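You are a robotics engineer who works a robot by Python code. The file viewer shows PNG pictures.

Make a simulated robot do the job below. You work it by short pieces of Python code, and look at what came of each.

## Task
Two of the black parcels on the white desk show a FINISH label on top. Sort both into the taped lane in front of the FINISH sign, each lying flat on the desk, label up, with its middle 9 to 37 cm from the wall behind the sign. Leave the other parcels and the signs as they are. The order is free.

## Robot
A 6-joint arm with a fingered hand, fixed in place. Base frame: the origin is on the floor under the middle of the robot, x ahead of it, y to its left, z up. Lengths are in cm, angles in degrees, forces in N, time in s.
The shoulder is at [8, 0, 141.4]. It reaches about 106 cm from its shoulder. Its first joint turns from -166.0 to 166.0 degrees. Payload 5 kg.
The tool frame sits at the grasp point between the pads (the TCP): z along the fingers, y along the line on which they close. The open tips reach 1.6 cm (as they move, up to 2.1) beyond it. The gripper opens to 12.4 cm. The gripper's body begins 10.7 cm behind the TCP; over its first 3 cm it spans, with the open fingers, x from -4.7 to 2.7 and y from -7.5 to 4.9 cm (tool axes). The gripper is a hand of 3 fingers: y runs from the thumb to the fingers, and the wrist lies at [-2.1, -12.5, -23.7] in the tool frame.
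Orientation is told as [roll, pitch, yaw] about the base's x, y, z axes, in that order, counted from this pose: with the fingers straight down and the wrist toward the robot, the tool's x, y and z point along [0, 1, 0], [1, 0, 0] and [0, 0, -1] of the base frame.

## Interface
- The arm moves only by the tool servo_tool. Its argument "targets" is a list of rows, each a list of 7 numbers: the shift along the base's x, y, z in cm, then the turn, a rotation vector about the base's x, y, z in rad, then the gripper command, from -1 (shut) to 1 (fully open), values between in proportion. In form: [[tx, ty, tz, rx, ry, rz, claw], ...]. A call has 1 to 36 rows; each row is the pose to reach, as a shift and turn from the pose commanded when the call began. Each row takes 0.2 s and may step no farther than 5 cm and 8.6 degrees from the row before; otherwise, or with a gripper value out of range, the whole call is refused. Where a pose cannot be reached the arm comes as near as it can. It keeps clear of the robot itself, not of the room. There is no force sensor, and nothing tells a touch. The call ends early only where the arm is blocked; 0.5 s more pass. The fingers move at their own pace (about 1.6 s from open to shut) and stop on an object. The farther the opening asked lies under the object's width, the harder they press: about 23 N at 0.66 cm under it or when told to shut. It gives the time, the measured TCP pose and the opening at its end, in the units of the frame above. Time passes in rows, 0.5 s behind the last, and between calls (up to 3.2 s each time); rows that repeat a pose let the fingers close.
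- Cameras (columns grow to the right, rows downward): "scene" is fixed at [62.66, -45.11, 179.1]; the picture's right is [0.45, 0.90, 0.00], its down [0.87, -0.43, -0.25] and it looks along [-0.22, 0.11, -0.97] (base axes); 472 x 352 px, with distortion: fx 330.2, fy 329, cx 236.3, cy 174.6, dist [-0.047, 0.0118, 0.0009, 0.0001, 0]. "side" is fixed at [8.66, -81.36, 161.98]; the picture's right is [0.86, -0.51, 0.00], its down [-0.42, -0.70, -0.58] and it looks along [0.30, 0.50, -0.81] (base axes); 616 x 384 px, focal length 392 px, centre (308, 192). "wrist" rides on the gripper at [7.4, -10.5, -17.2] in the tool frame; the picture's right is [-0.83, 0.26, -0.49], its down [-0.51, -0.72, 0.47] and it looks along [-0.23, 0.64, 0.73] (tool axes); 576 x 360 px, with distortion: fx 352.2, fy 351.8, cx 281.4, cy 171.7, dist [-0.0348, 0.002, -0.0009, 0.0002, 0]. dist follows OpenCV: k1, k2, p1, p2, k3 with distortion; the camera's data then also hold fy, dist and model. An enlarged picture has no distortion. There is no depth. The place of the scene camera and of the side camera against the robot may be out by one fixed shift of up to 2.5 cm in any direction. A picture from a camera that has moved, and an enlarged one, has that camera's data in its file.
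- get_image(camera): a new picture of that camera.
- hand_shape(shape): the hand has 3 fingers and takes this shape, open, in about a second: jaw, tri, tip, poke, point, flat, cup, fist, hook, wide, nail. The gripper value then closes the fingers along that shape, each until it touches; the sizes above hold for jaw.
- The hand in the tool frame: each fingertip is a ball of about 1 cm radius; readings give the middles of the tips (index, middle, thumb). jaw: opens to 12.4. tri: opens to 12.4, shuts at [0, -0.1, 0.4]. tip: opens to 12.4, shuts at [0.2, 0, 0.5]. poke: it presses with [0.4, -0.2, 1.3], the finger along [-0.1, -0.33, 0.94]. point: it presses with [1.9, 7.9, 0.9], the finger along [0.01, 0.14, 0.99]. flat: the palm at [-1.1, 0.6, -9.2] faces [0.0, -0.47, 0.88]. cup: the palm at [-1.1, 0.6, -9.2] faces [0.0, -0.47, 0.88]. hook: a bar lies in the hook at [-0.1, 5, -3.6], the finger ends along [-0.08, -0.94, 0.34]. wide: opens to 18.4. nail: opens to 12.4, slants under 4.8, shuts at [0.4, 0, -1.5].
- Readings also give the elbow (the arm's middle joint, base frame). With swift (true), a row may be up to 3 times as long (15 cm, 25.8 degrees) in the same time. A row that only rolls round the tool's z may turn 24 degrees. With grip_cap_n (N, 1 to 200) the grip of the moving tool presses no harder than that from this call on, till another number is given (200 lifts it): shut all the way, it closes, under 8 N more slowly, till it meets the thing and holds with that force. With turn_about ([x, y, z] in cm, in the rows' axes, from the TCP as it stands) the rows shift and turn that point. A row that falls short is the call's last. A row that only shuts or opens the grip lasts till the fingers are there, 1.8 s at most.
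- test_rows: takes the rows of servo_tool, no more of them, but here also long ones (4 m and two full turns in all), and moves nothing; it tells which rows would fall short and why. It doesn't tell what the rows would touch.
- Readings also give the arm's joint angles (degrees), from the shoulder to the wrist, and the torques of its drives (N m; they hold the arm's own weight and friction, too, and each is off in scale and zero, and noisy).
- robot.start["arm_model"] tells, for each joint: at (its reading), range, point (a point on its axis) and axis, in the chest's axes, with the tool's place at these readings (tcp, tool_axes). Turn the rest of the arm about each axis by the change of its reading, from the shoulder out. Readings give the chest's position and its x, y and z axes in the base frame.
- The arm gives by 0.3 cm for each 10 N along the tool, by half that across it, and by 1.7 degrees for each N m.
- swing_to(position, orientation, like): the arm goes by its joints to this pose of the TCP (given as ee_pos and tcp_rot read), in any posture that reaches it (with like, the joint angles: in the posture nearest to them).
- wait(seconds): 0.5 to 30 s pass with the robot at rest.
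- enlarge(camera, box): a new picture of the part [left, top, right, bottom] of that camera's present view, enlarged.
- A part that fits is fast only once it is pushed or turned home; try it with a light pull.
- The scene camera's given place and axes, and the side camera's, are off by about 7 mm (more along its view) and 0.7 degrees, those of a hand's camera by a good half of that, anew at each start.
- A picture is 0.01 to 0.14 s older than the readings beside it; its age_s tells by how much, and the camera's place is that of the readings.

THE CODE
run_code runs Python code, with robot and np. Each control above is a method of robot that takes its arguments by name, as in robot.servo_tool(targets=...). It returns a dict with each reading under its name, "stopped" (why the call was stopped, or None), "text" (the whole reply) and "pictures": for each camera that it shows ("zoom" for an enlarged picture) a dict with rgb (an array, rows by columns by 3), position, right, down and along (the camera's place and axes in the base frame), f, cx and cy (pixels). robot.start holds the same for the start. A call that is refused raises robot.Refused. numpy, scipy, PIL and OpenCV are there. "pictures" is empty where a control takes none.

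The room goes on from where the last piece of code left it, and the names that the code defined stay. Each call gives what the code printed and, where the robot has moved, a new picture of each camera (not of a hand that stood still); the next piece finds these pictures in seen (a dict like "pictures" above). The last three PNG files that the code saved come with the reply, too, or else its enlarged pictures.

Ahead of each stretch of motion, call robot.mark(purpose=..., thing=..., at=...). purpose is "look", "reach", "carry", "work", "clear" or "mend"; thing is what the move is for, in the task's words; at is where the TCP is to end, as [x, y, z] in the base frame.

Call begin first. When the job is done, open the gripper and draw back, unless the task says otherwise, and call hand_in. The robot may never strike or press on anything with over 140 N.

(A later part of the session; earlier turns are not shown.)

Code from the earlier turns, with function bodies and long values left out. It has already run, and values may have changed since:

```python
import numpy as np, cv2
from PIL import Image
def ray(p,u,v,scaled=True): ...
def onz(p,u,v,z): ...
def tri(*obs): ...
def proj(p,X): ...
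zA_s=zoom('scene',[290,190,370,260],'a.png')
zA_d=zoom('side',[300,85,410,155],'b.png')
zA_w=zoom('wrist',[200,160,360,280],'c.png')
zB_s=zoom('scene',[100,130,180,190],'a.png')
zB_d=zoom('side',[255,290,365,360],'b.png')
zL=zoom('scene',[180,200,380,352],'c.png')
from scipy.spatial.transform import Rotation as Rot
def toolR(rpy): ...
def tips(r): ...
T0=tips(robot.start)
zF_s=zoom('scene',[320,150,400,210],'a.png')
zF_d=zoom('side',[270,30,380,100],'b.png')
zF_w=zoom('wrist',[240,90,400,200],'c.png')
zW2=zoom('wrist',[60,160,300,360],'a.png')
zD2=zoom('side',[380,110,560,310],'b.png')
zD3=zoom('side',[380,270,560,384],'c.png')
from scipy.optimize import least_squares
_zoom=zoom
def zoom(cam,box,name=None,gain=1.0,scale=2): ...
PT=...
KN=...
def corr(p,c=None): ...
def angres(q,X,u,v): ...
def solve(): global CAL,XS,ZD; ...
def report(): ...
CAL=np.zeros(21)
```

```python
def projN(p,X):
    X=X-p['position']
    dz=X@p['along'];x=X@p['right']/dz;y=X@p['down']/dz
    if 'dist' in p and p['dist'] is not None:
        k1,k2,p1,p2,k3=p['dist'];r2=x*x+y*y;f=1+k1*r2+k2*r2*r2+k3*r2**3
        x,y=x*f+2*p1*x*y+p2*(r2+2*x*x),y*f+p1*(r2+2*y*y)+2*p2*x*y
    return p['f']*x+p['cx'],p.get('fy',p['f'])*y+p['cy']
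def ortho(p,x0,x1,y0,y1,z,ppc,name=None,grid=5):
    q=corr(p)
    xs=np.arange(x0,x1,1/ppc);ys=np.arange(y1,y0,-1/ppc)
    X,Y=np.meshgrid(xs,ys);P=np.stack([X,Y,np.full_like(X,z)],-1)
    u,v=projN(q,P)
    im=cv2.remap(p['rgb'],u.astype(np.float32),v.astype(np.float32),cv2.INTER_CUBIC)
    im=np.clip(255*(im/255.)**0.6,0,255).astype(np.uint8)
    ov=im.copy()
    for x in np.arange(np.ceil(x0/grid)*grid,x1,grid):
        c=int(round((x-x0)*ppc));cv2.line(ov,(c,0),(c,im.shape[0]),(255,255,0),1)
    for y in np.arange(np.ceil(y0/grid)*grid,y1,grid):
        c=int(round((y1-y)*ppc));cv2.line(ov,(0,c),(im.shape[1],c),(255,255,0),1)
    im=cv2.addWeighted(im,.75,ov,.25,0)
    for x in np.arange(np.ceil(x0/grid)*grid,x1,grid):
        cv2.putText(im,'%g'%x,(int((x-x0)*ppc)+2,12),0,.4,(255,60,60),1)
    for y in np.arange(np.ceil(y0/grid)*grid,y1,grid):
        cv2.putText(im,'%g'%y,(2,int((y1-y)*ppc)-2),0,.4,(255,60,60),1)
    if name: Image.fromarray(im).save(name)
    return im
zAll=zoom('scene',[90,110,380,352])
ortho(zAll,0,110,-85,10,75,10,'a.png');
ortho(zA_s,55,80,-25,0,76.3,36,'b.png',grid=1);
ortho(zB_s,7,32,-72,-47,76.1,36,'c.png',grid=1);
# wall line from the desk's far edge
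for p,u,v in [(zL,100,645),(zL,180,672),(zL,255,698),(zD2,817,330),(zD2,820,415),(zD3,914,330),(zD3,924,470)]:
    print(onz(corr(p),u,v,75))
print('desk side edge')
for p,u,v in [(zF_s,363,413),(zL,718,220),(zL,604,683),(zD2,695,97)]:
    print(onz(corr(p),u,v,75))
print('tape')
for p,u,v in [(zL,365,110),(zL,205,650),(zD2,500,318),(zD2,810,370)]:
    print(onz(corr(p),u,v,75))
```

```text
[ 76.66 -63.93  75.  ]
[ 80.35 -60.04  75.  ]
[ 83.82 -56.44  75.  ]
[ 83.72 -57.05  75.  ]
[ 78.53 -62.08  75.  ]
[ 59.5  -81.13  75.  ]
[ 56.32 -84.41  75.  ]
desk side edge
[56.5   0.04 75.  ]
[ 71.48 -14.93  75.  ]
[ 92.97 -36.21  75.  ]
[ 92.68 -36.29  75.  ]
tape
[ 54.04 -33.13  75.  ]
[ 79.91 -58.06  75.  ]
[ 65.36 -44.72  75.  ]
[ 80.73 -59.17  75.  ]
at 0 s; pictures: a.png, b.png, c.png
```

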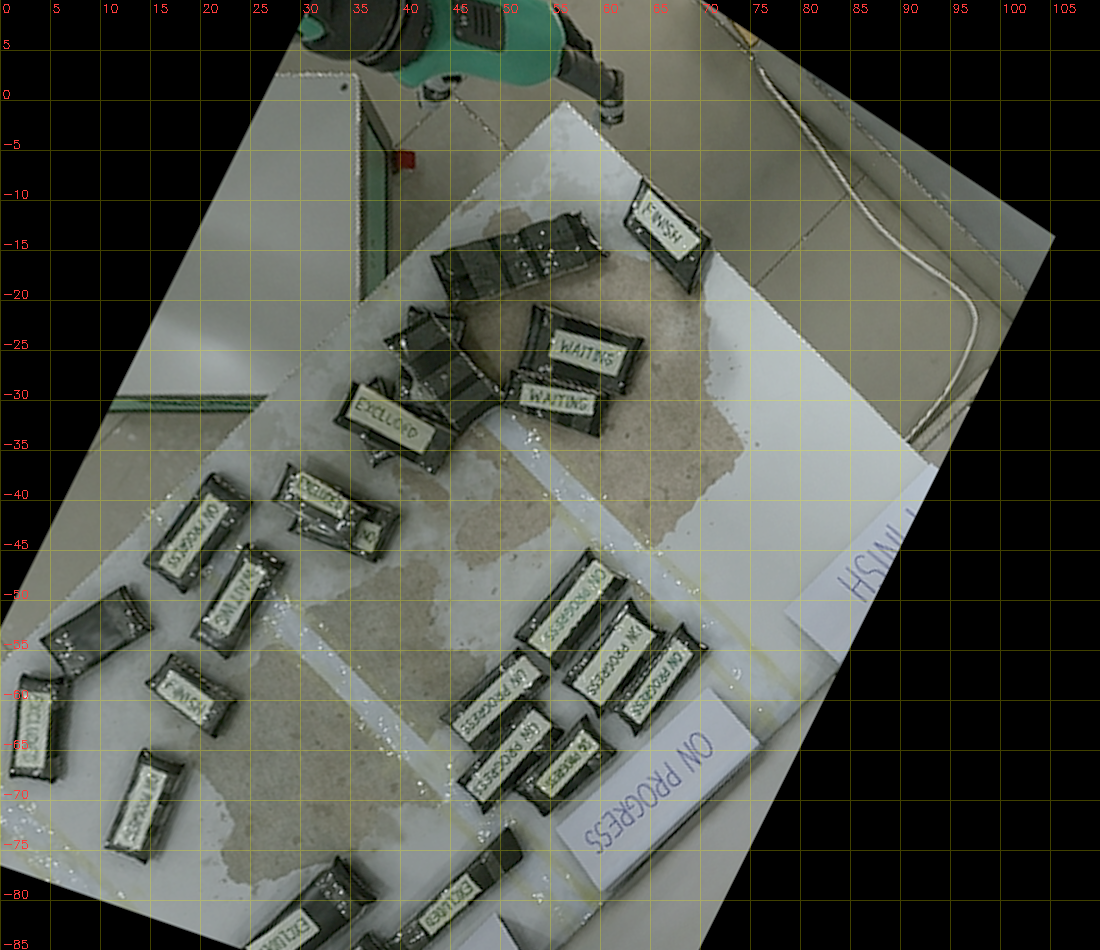

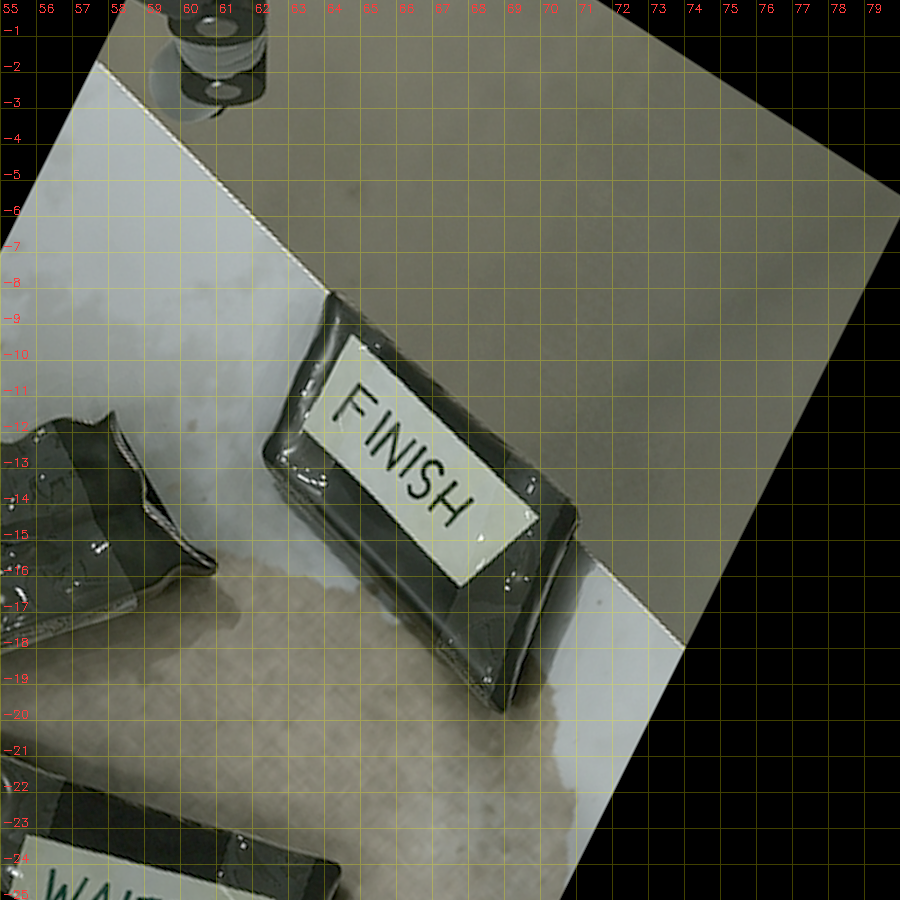

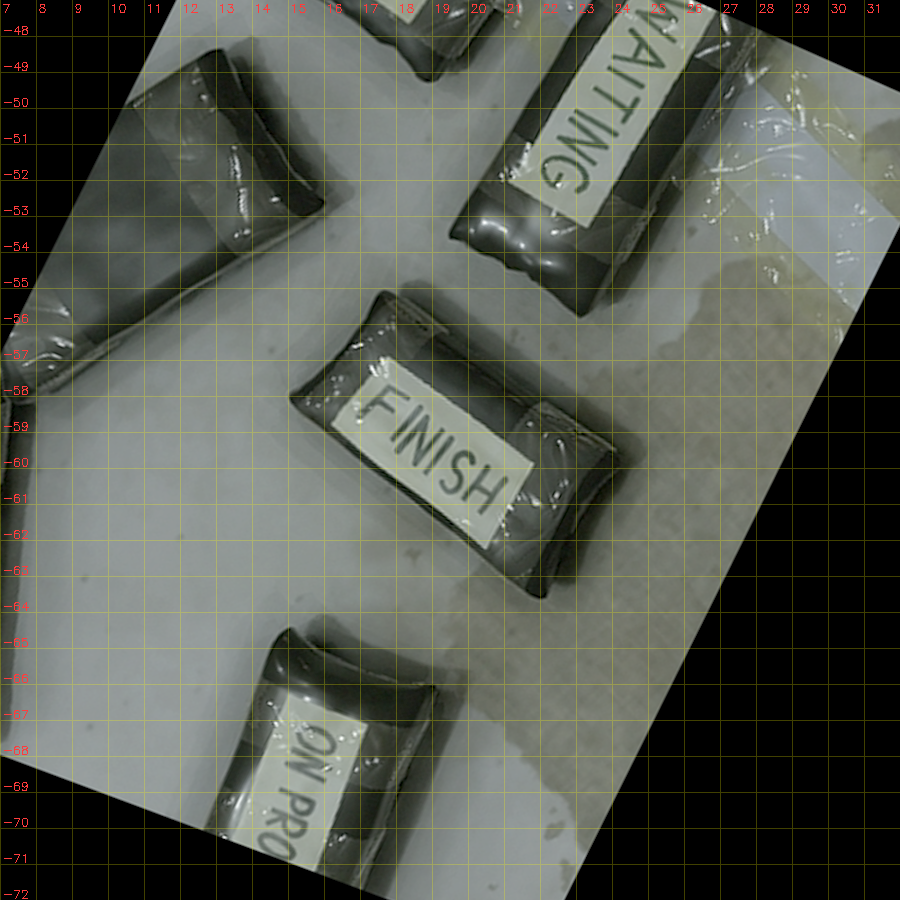

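```python
from scipy.interpolate import PchipInterpolator
CMD={'p':np.array([53.24,-7.0,92.24]),'yaw':0.0,'g':1.0}
def claw(w): return float(np.clip(2*w/12.4-1,-1,1))
def DW(d,w,z):
    s=140.6/np.sqrt(2)-d
    return np.array([(s+w)/np.sqrt(2),(w-s)/np.sqrt(2),z])
def row(p,yaw,g,base=None):
    b=base or CMD
    return [*(np.array(p)-b['p']).tolist(),0.,0.,float(np.radians(yaw-b['yaw'])),float(np.clip(g,-1,1))]
def path(wps,vmax=3.6,wmax=7.5,ease=0.25,n=None):
    # wps: (p,yaw,g); smooth curve with an eased speed profile
    W=np.array([[*CMD['p'],CMD['yaw'],CMD['g']]]+[[*p,y,g] for p,y,g in wps],float)
    seg=np.maximum(np.maximum(np.linalg.norm(np.diff(W[:,:3],axis=0),axis=1)/vmax,np.abs(np.diff(W[:,3]))/wmax),1e-3)
    t=np.concatenate([[0],np.cumsum(seg)])
    f=PchipInterpolator(t,W)
    tt=np.linspace(0,t[-1],600);Q=f(tt)
    ds=np.maximum(np.linalg.norm(np.diff(Q[:,:3],axis=0),axis=1)/vmax,np.abs(np.diff(Q[:,3]))/wmax)+1e-9
    L=np.concatenate([[0],np.cumsum(ds)])
    N=n or int(np.ceil(L[-1]/(1-ease)))
    u=np.linspace(0,1,1001);v=np.minimum(1,np.minimum(u,1-u)/ease);S=np.cumsum(v);S=(S-S[0])/(S[-1]-S[0])
    s=np.interp(np.arange(1,N+1)/N,u,S)*L[-1]
    P=f(np.interp(s,L,tt))
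    return [(q[:3],q[3],q[4]) for q in P]
def go(poses,**kw):
    global last
    rows=[row(*q) for q in poses]
    last=robot.servo_tool(targets=rows,**kw)
    p,y,g=poses[-1];CMD.update(p=np.array(p,float),yaw=float(y),g=float(g))
    print(len(rows),'rows; cmd',CMD['p'],CMD['yaw']);print(last['text'])
    return last
def test(poses): 
    r=robot.test_rows(targets=[row(*q) for q in poses]);print(r['text'])
GA=np.array([66.5,-13.55,77.1]);PA=DW(24,32,77.1);PB=DW(24,21,77.1);GB=np.array([19.7,-59.2,77.1])
up=np.array([0,0,7.])
print(PA,PB)
test([(GA+up,45,0),(GA,45,0),(GA+up,45,0),(PA+up,-45,0),(PA,-45,0),(PA+up,-45,0),(GB+up,-37,0),(GB,-37,0),(GB+up,-37,0),(PB+up,-45,0),(PB,-45,0)])
test([(PA+up,-45,0),(GB+up,-127,0),(GB,-127,0),(GB+up,-127,0),(PB+up,-45,0),(PB,-45,0)])
```

```text
[ 75.96 -30.7   77.1 ] [ 68.18 -38.48  77.1 ]
every row is in reach
fingertips at the last pose, as now bent (base frame): [[73.9, -42.9, 76.8], [72.2, -44.8, 76.7], [63.1, -33.5, 77.0]]
every row is in reach
fingertips at the last pose, as now bent (base frame): [[73.9, -42.9, 76.8], [72.2, -44.8, 76.7], [63.1, -33.5, 77.0]]
at 0 s; pictures: scene, wrist, side
```

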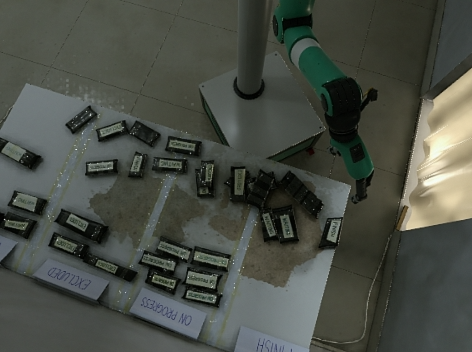

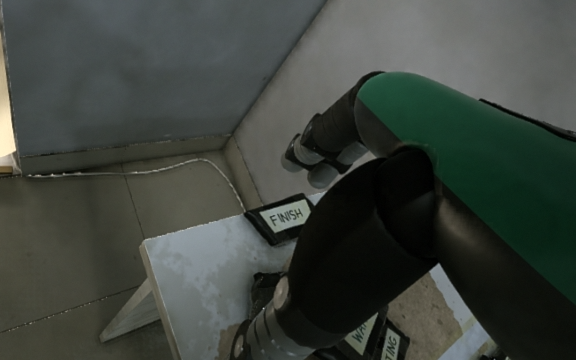

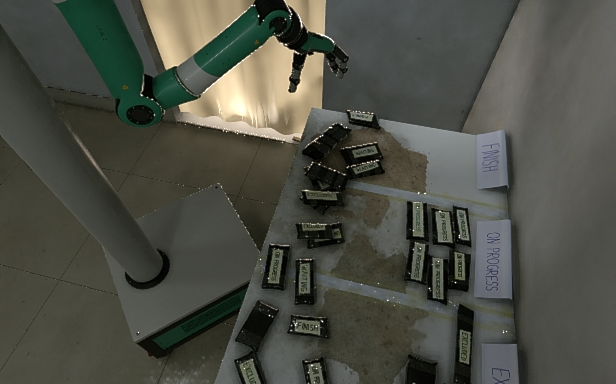

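```python
robot.mark(purpose='reach',thing='FINISH parcel at the desk edge',at=GA.tolist())
gA=claw(7.2)
P=path([(GA+[-2.5,1.2,8.5],38,gA),(GA+[0,0,5],45,gA)])
for q in P: print(q)
r=go(P)
print(tips(r))
```

```text
(array([53.63, -7.2 , 92.21]), np.float64(1.5721152916927883), np.float64(0.9480749912043053))
(array([54.81, -7.8 , 92.  ]), np.float64(6.260359066719123), np.float64(0.7970366758949782))
(array([56.63, -8.71, 91.32]), np.float64(13.177796134388538), np.float64(0.5887455421898603))
(array([58.56, -9.68, 90.19]), np.float64(20.18912052954223), np.float64(0.4043124248309091))
(array([ 60.61, -10.69,  88.64]), np.float64(27.20044258477261), np.float64(0.26024225763757924))
(array([ 62.78, -11.75,  86.74]), np.float64(34.21177079587091), np.float64(0.1748062482811193))
(array([ 64.93, -12.8 ,  84.51]), np.float64(40.71401236816283), np.float64(0.16129032258064524))
(array([ 66.12, -13.37,  82.71]), np.float64(43.97887856712884), np.float64(0.16129032258064524))
(array([ 66.5 , -13.55,  82.1 ]), np.float64(45.0), np.float64(0.16129032258064524))
9 rows; cmd [ 66.5  -13.55  82.1 ] 45.0
t: 2.4
ee_pos: [66.56, -13.68, 82.14]
tcp_rot: [-0.1, 0.1, 44.9]
grip_width: 7.17
shape: jaw
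fingertips: [[0.77, 4.54, 0.47], [-1.5, 4.45, 0.48], [-0.04, -4.56, 0.35]]
joint angles: [25.1, 22.6, 0.0, 75.8, 34.5, -84.9, -69.0]
joint torques: [0.05, 23.27, -0.12, 11.43, 1.47, 0.4, 0.05]
elbow: [25.75, -8.37, 104.64]
joints allow a turn about the tool's z of: [200.0, -70.0]
chest position: [-0.04, 0.07, 141.33]
chest axes: [[1.0, 0.0, 0.0], [0.0, 1.0, 0.0], [0.0, 0.0, 1.0]]
[[ 69.23  -9.93  81.66]
 [ 70.77 -11.6   81.65]
 [ 63.36 -16.93  81.8 ]]
at 2 s; pictures: scene, wrist, side
```

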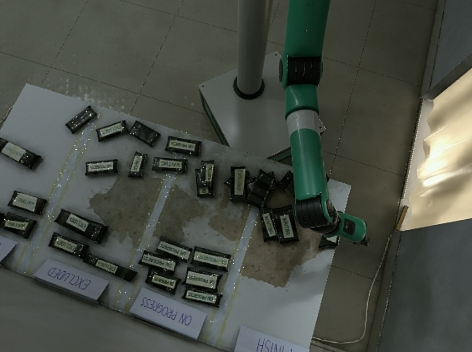

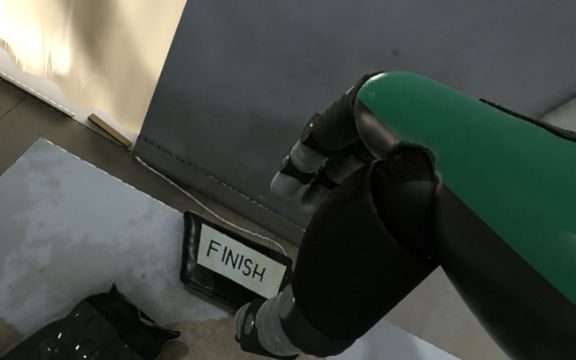

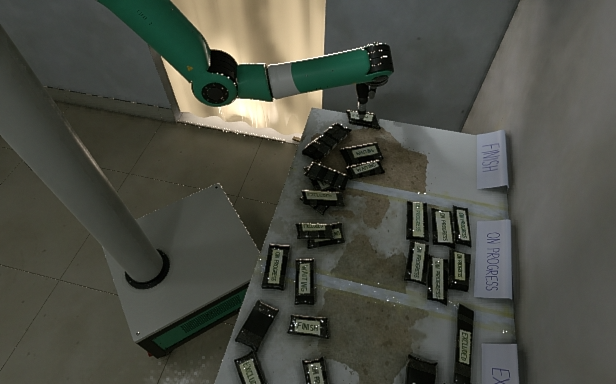

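```python
T1=tips(last)
w1=zoom('wrist',[150,170,350,360],'a.png')
d1=zoom('side',[320,80,410,140],'b.png')
w1b=zoom('wrist',[0,110,160,210],'c.png')
for n in ('Atl','Abl','Atr','Abr'): print(n,proj(corr(w1),XS[n]))
print(proj(corr(w1b),XS['corner']))
print([proj(corr(d1),t) for t in T1]);print([proj(corr(w1),t) for t in T1])
```

```text
Atl [408.67 192.18]
Abl [391.2  340.88]
Atr [718.48 354.47]
Abr [675.11 482.12]
[322.52 189.77]
[array([610.59, 193.19]), array([704.59, 211.19]), array([581.61, 455.29])]
[array([722.18,  63.15]), array([818.99, 125.96]), array([616.11, 564.13])]
at 2 s; pictures: a.png, b.png, c.png
```

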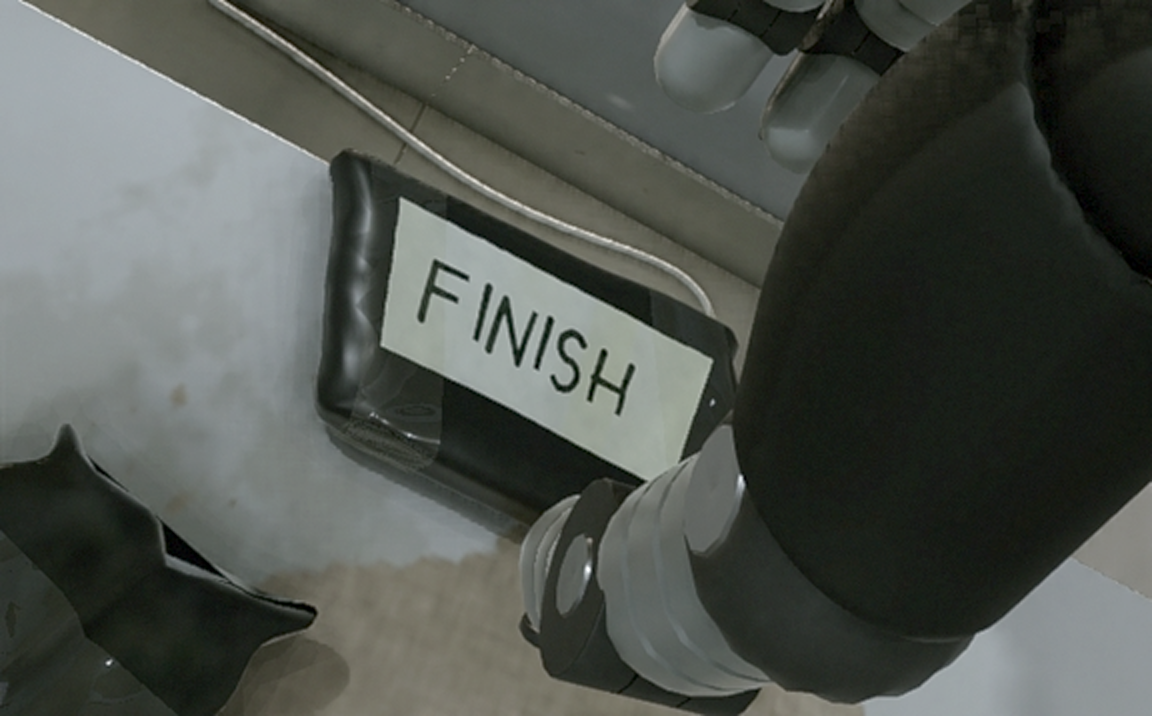

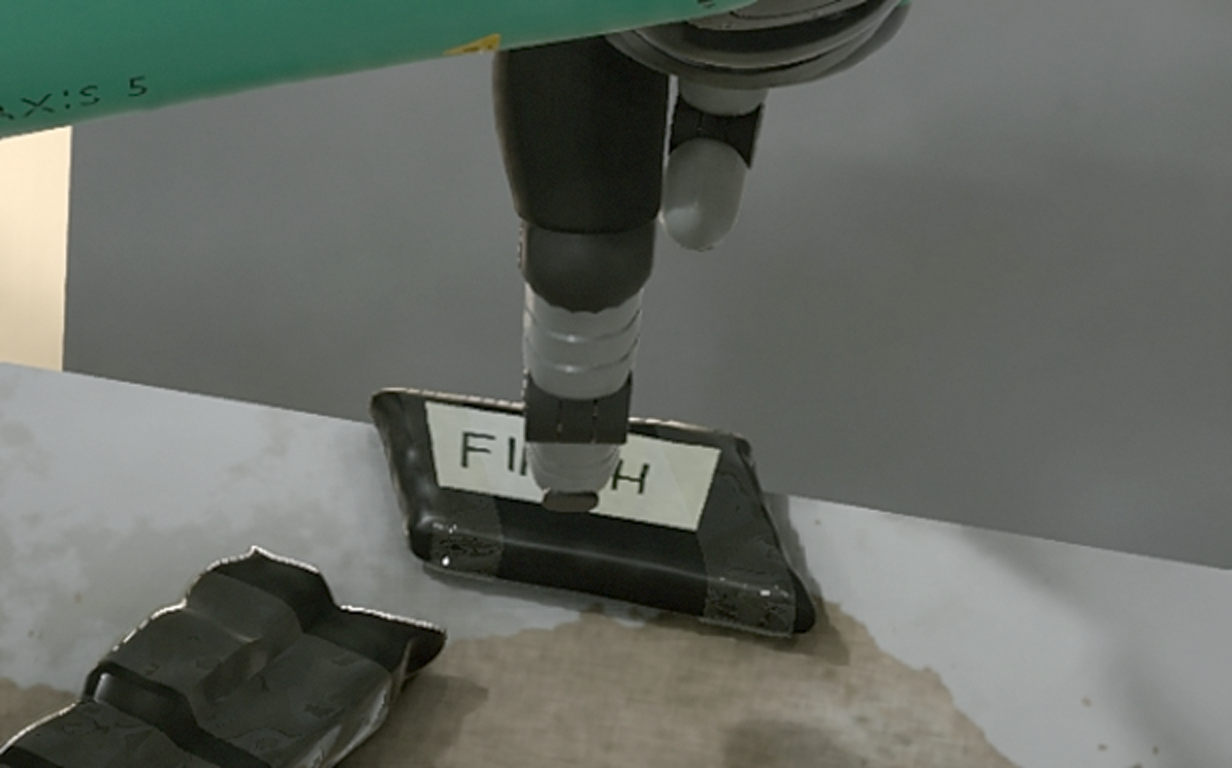

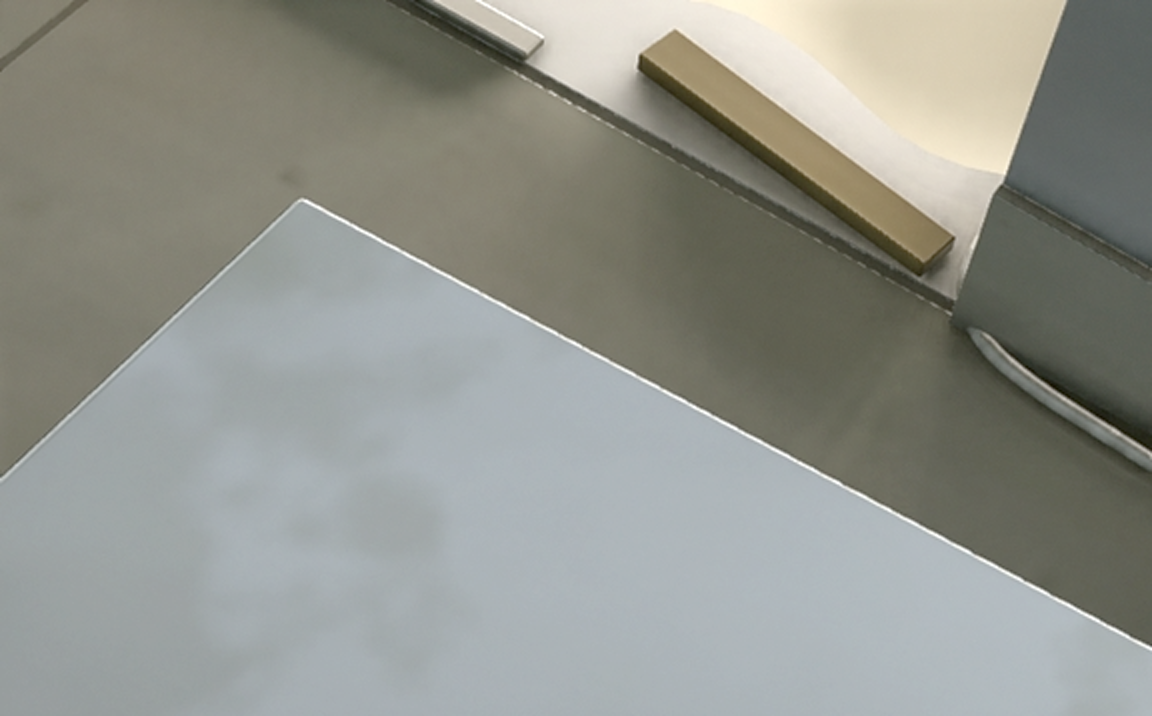

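```python
PT['Atl'][1].append((w1,400,197));PT['Abl'][1].append((w1,380,346));PT['Atr'][1].append((w1,713,359));PT['corner'][1].append((w1b,302,200))
PT['dot1']=('desk',[(zA_w,428,584),(w1,178,396),(zA_s,437,213)])
KN+= [(T1[1],d1,701,210),(T1[0],w1,708,62)]
solve();report()
ortho(w1,58,76,-22,-5,76.2,45,'a.png',grid=1);
```

```text
cost 9.44640281432796 n 110 max 1.492368248991044
[-1.81  0.92 -0.12  0.22 -0.09  0.03  0.14  0.08  0.16 -0.09  0.2  -0.34
 -0.36  0.01  0.28  0.36 -0.09  0.2  -0.2  -0.07  0.15]
desk 75.076399915445 0.10713342928445165
Atl [64.69 -9.55 76.87] [0.07 0.06 0.12]
Abl [ 63.32 -12.14  76.93] [0.08 0.07 0.12]
Atr [ 69.81 -14.61  76.93] [0.09 0.07 0.14]
Abr [ 67.74 -16.49  76.89] [0.12 0.14 0.24]
Btl [ 17.96 -56.61  76.73] [0.26 0.34 0.39]
Bbl [ 16.35 -58.54  76.63] [0.27 0.35 0.41]
Btr [ 22.02 -59.62  76.74] [0.26 0.34 0.38]
Bbr [ 20.62 -61.99  76.61] [0.26 0.35 0.4 ]
corner [56.51 -0.17 75.06] [0.08 0.07 0.1 ]
dot2 [ 75.6  -34.37  75.08] [0.16 0.17 0.12]
sg1 [ 78.13 -51.09  75.35] [0.22 0.24 0.29]
sg2 [ 70.58 -58.54  75.29] [0.22 0.27 0.3 ]
dot1 [ 60.31 -11.51  75.09] [0.08 0.07 0.11]
Atl [('scene', [0.0, 0.0]), ('side', [1.0, -0.0]), ('wrist', [0.0, 0.0]), ('wrist', [0.0, -0.0])]
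Abl [('scene', [0.0, -1.0]), ('side', [-0.0, -1.0]), ('wrist', [-0.0, 0.0]), ('wrist', [0.0, 0.0])]
Atr [('scene', [-1.0, -1.0]), ('side', [1.0, 0.0]), ('wrist', [0.0, -1.0]), ('wrist', [-0.0, 0.0])]
Abr [('scene', [-0.0, 1.0]), ('side', [-1.0, -1.0])]
Btl [('scene', [0.0, -0.0]), ('side', [1.0, 0.0])]
Bbl [('scene', [0.0, 0.0]), ('side', [0.0, 0.0])]
Btr [('scene', [0.0, 0.0]), ('side', [0.0, 0.0])]
Bbr [('scene', [0.0, -0.0]), ('side', [0.0, 0.0])]
corner [('scene', [-2.0, 1.0]), ('side', [2.0, 0.0]), ('wrist', [0.0, 0.0]), ('wrist', [-0.0, -1.0])]
dot2 [('scene', [0.0, 0.0]), ('side', [-0.0, 1.0])]
sg1 [('scene', [-0.0, 0.0]), ('side', [0.0, -0.0])]
sg2 [('scene', [0.0, -0.0]), ('side', [0.0, 0.0])]
dot1 [('wrist', [-0.0, 1.0]), ('wrist', [1.0, -0.0]), ('scene', [-0.0, 0.0])]
scene [4.13 0.73]
side [3.13 2.09]
side [-0.89 -0.37]
side [-6.87 -2.68]
wrist [-9.72 -5.58]
wrist [-7.7  -3.39]
side [2.84 0.07]
wrist [ 6.24 -0.07]
at 2 s; pictures: a.png
```

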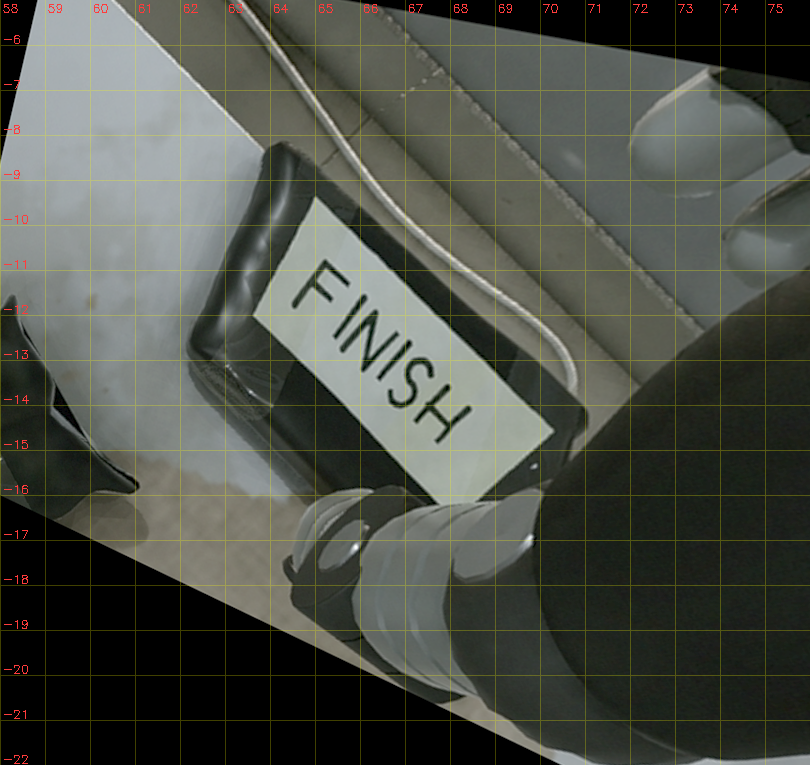

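```python
GA=np.array([66.5,-13.6,76.7])
robot.mark(purpose='reach',thing='FINISH parcel at the desk edge',at=GA.tolist())
P=path([(GA,45,gA)],vmax=2.0)
P+=[(GA,45,gA),(GA,45,-1)]
r=go(P,grip_cap_n=12)
print(tips(r))
w2=zoom('wrist',[180,120,400,340],'a.png')
d2=zoom('side',[320,80,410,140],'b.png')
```

```text
6 rows; cmd [ 66.5 -13.6  76.7] 45.0
t: 6.5
ee_pos: [66.48, -13.61, 76.7]
tcp_rot: [-0.1, 0.1, 44.9]
grip_width: 0.02
shape: jaw
fingertips: [[0.77, 0.58, 0.5], [-1.56, 0.58, 0.52], [0.02, -0.97, 0.36]]
joint angles: [25.0, 22.7, 0.0, 67.1, 35.2, -77.9, -73.9]
joint torques: [-0.32, 22.54, -0.08, 11.26, 1.42, 0.36, 0.05]
elbow: [25.45, -8.17, 104.87]
joints allow a turn about the tool's z of: [180.0, -50.0]
chest position: [-0.04, 0.07, 141.33]
chest axes: [[1.0, 0.0, 0.0], [0.0, 1.0, 0.0], [0.0, 0.0, 1.0]]
[[ 66.35 -12.66  76.2 ]
 [ 67.99 -14.31  76.18]
 [ 65.78 -14.28  76.34]]
at 7 s; pictures: scene, wrist, side, a.png, b.png
```

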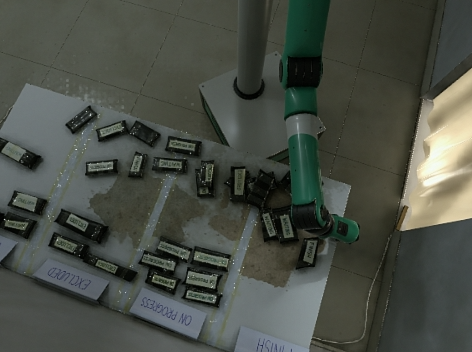

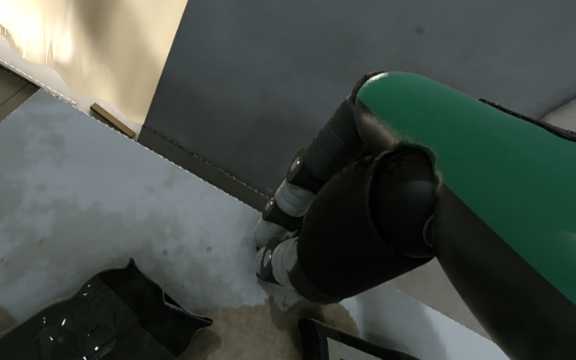

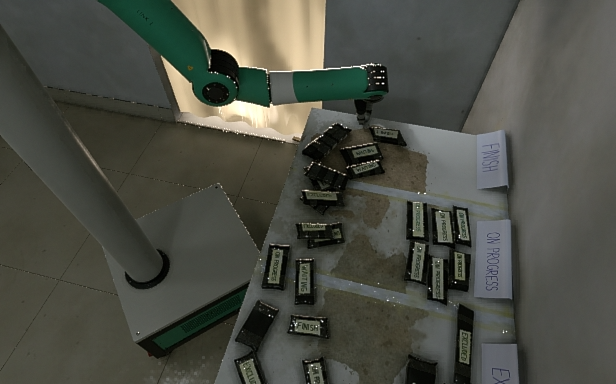

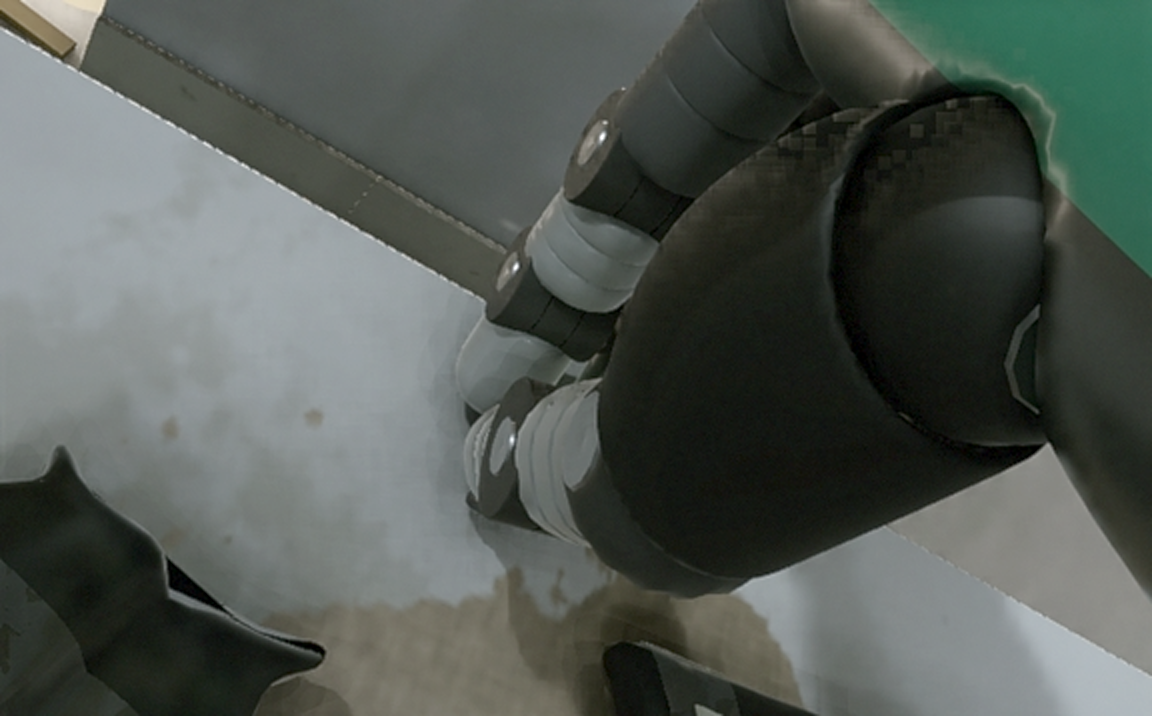

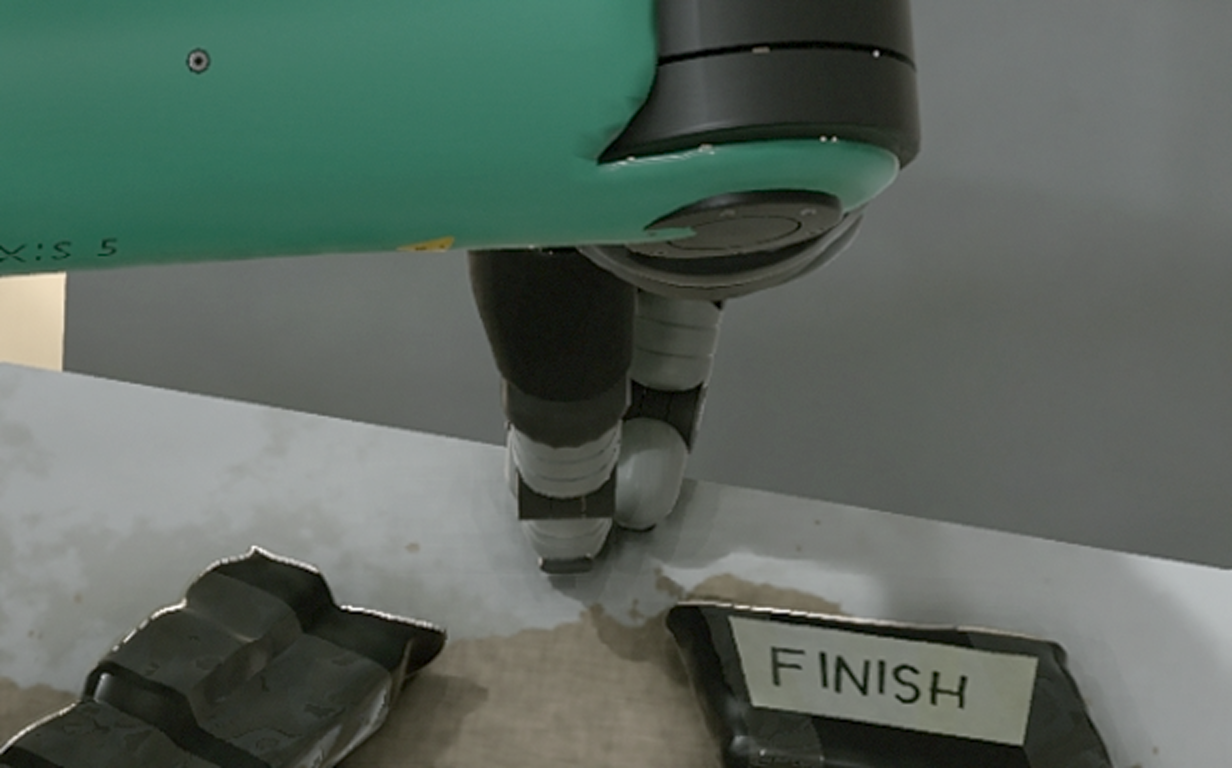

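```python
s3=zoom('scene',[255,195,355,285],'a.png')
d3=zoom('side',[335,110,425,180],'b.png')
ortho(s3,48,82,-38,-8,76.3,30,'c.png',grid=2);
```

```text
at 7 s; pictures: a.png, b.png, c.png
```

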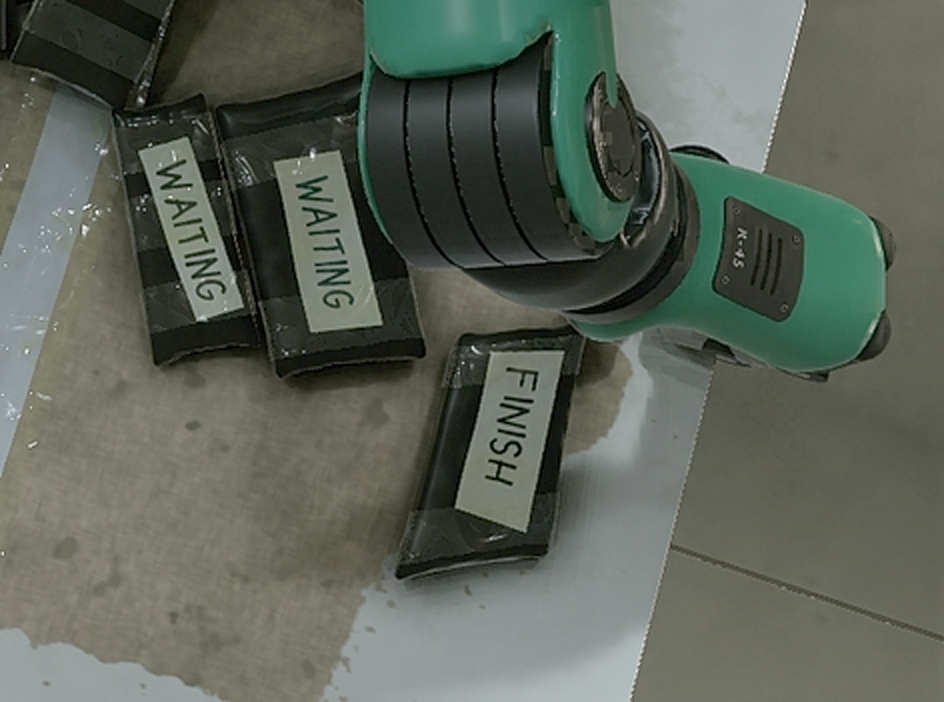

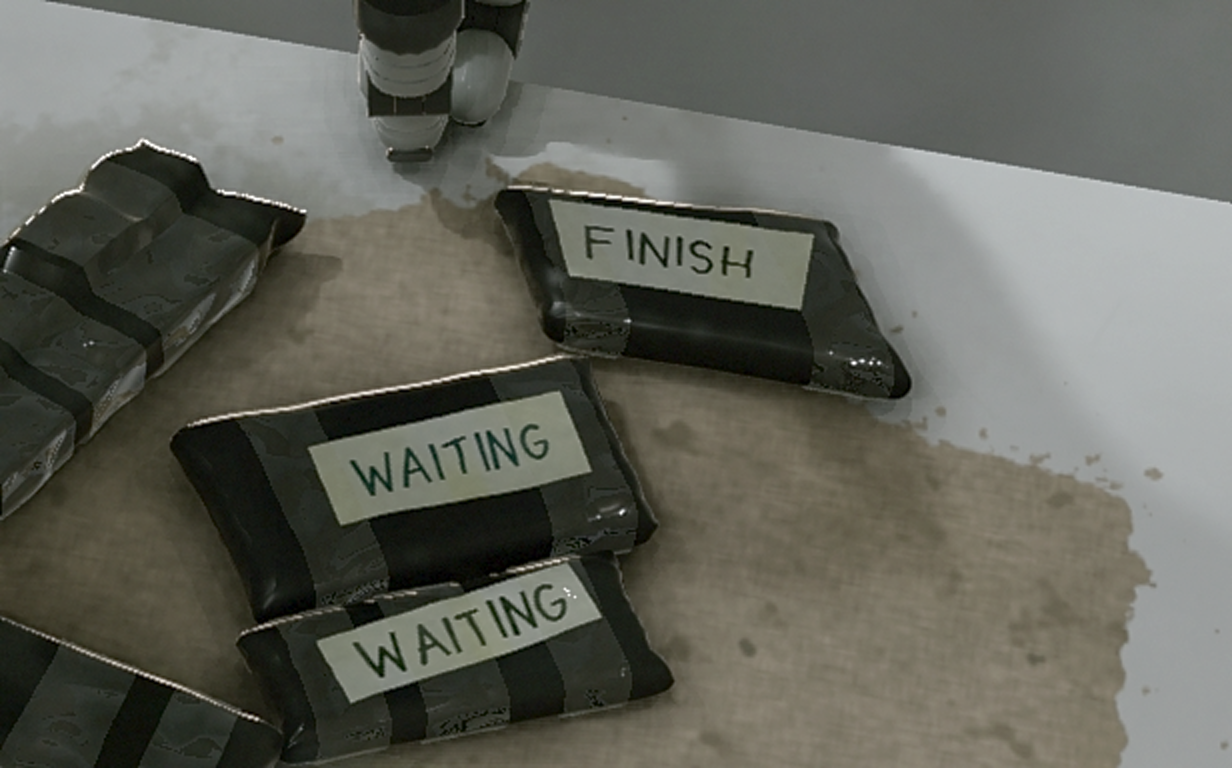

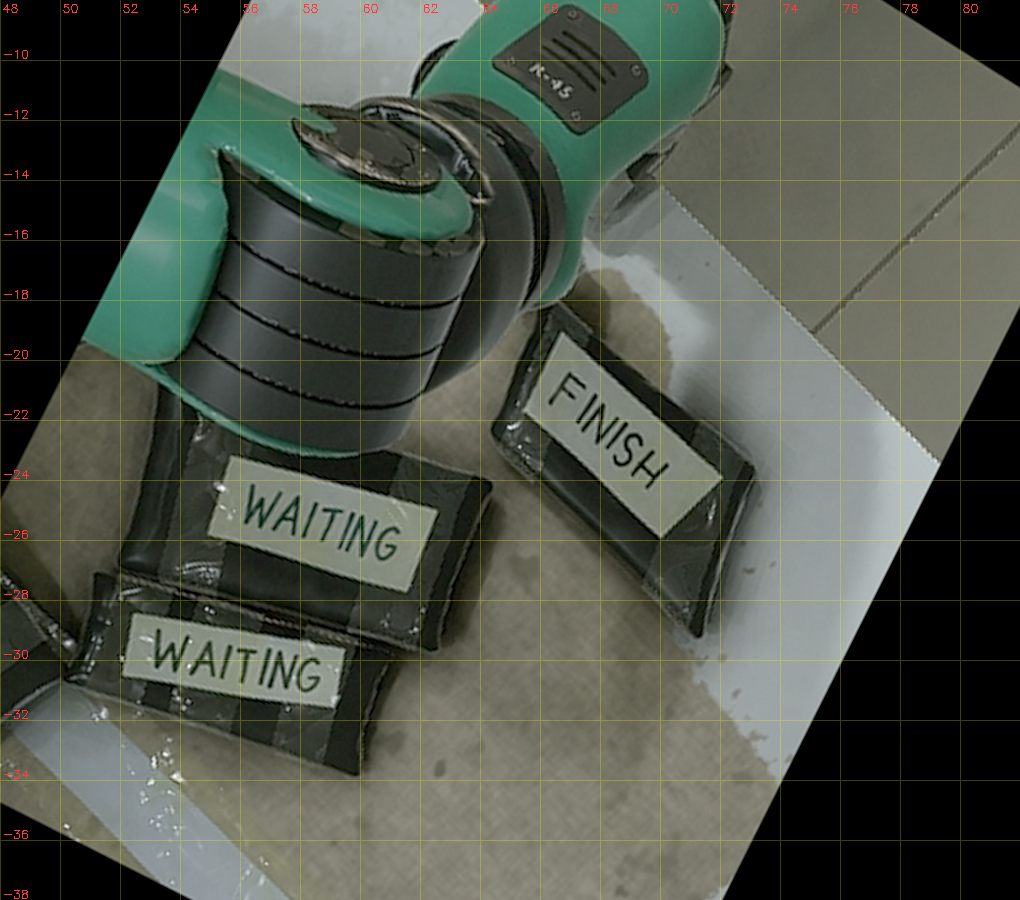

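```python
def line2d(obs):
    A=[];b=[]
    for p,u,v in obs:
        o,d=ray(corr(p),u,v);n=np.array([-d[1],d[0]]);n/=np.linalg.norm(n);A.append(n);b.append(n@o[:2])
    X=np.linalg.lstsq(np.array(A),np.array(b),rcond=None)[0];return X,np.array(A)@X-b
X,e=line2d([(zD2,637,82),(zD2,671,2),(zF_w,10,285),(zF_w,212,2)]);print(X,X[0]-X[1],e)
for a,b in [((489,351),(549,200)),((564,350),None)]: pass
LA2={'tl':((564,350),(549,200)),'bl':((490,351),(569,276)),'tr':((527,532),(813,234)),'br':((454,507),(802,309))}
for k,(a,b) in LA2.items(): print(k,*tri((corr(s3),*a),(corr(d3),*b)),XS['A'+k])
s4=zoom('scene',[190,290,330,352],'a.png')
d4=zoom('side',[470,120,560,240],'b.png')
w4=zoom('wrist',[0,200,260,360],'c.png')
print(last['joint torques'])
```

```text
[132.1   -8.32] 140.41438255791124 [ 0.1  -0.1  -0.03  0.03]
tl [ 66.68 -19.17  76.82] [0.02, 0.02] [64.69 -9.55 76.87]
bl [ 65.39 -21.82  76.89] [0.01, 0.01] [ 63.32 -12.14  76.93]
tr [ 72.05 -23.96  76.82] [0.02, 0.02] [ 69.81 -14.61  76.93]
br [ 69.95 -26.06  76.95] [0.02, 0.02] [ 67.74 -16.49  76.89]
[-0.32, 22.54, -0.08, 11.26, 1.42, 0.36, 0.05]
at 7 s; pictures: a.png, b.png, c.png
```

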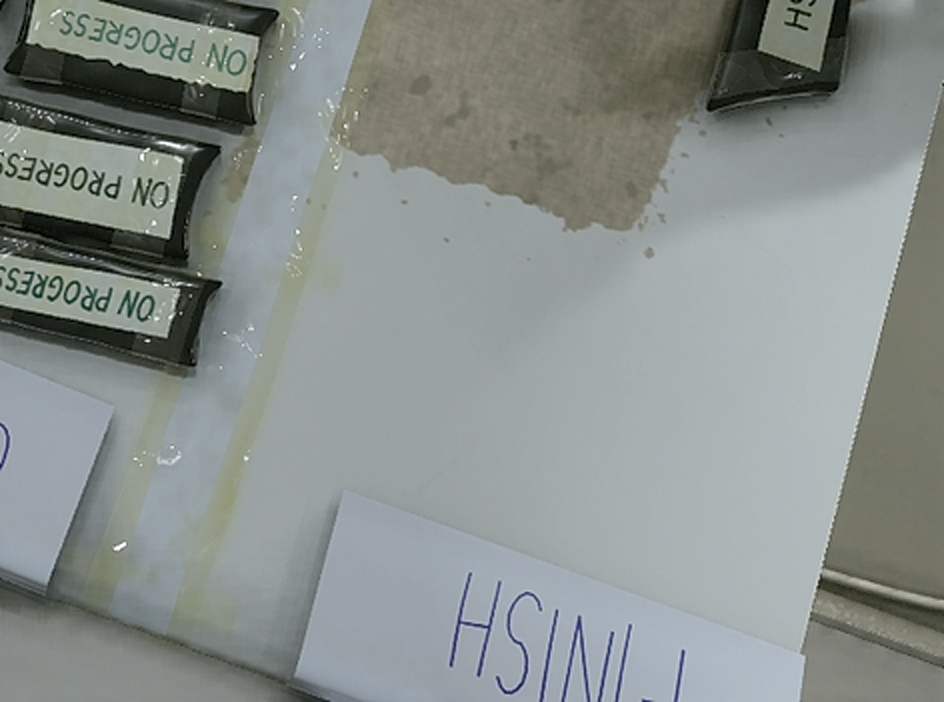

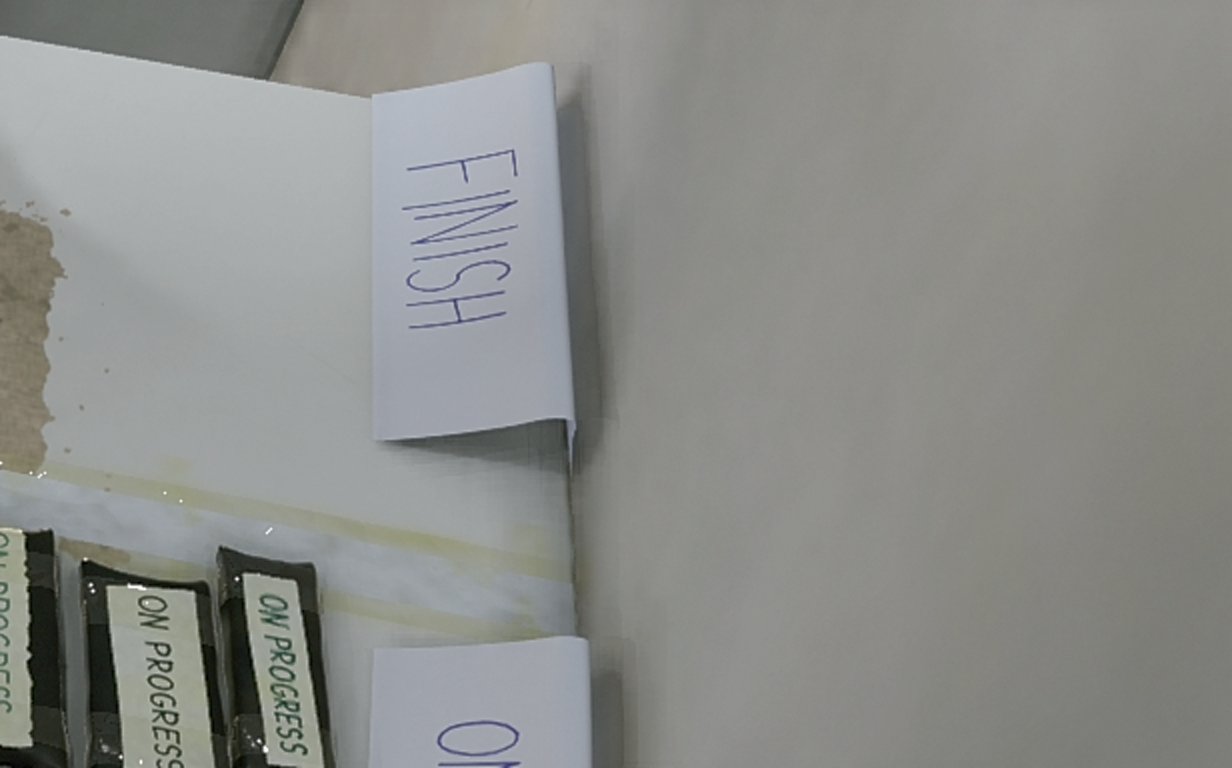

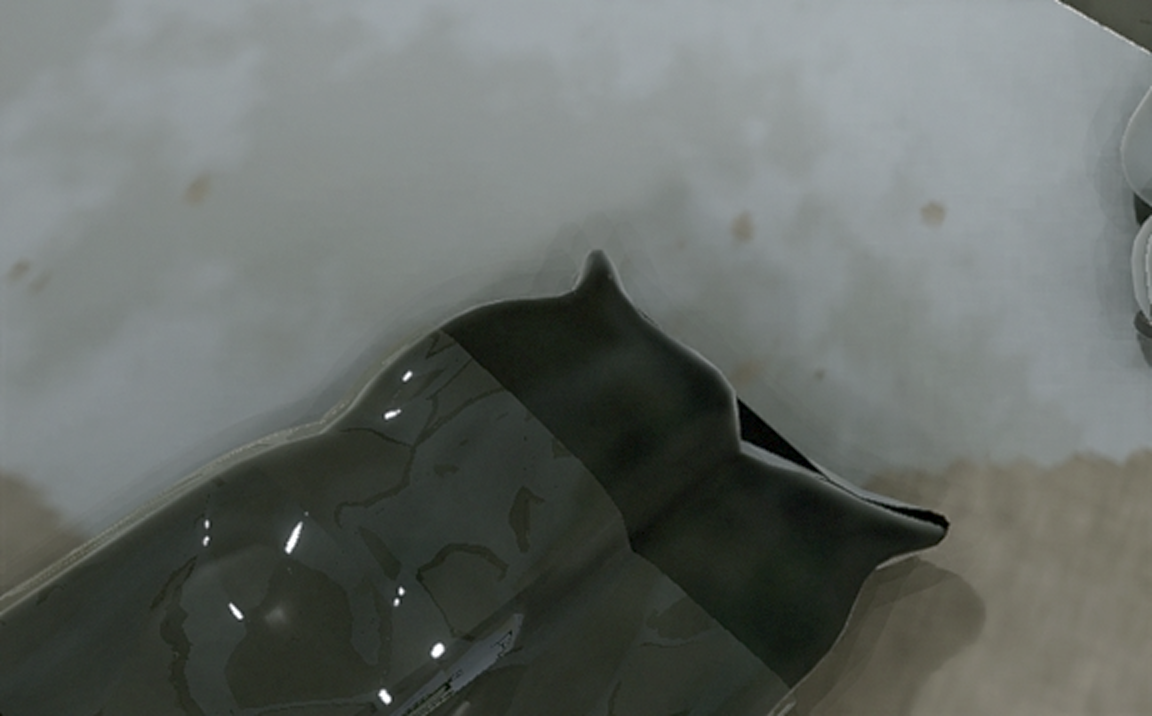

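```python
GA2=np.array([68.72,-23.15,76.7])
P=path([(GA+[0.05,-0.3,2.6],45,-0.75),(GA+[0.5,-2.4,4.7],45.7,-0.35),(GA2+[-0.5,2.2,4.7],47.5,gA),(GA2+[0,0,2.8],48,gA),(GA2,48,gA)],vmax=2.2,ease=0.2)
for q in P: print(q[0],round(q[1],1),round(q[2],2))
test(P)
robot.mark(purpose='mend',thing='FINISH parcel that slipped away',at=GA2.tolist())
r=go(P)
print(tips(r))
w5=zoom('wrist',[180,120,400,340],'a.png')
d5=zoom('side',[335,100,425,170],'b.png')
```

```text
[ 66.5  -13.61  77.23] 45.0 -0.96
[ 66.53 -13.79  78.8 ] 45.0 -0.81
[ 66.72 -14.71  80.64] 45.2 -0.55
[ 67.12 -16.52  81.4 ] 45.9 -0.27
[ 67.63 -18.56  81.4 ] 46.7 -0.01
[ 68.14 -20.6   81.4 ] 47.4 0.16
[ 68.56 -22.45  80.65] 47.9 0.16
[ 68.72 -23.15  78.79] 48.0 0.16
[ 68.72 -23.15  77.22] 48.0 0.16
[ 68.72 -23.15  76.7 ] 48.0 0.16
every row is in reach
fingertips at the last pose, as now bent (base frame): [[68.6, -22.2, 76.3], [70.3, -23.8, 76.3], [68.2, -23.9, 76.4]]
10 rows; cmd [ 68.72 -23.15  76.7 ] 48.0
t: 9.1
ee_pos: [68.73, -23.32, 76.69]
tcp_rot: [-0.2, 0.1, 48.2]
grip_width: 7.05
shape: jaw
fingertips: [[0.81, 4.47, 0.49], [-1.48, 4.5, 0.53], [-0.06, -4.59, 0.51]]
joint angles: [32.1, 37.1, 0.0, 43.1, 37.4, -76.3, -88.3]
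joint torques: [-0.62, 26.8, 0.04, 10.84, 1.34, -0.19, 0.09]
elbow: [32.03, -14.93, 110.85]
joints allow a turn about the tool's z of: [170.0, -10.0]
chest position: [-0.04, 0.06, 141.33]
chest axes: [[1.0, 0.0, 0.0], [0.0, 1.0, 0.0], [0.0, 0.0, 1.0]]
[[ 71.11 -19.45  76.19]
 [ 72.83 -20.95  76.16]
 [ 65.72 -26.78  76.19]]
at 9 s; pictures: scene, wrist, side, a.png, b.png
```

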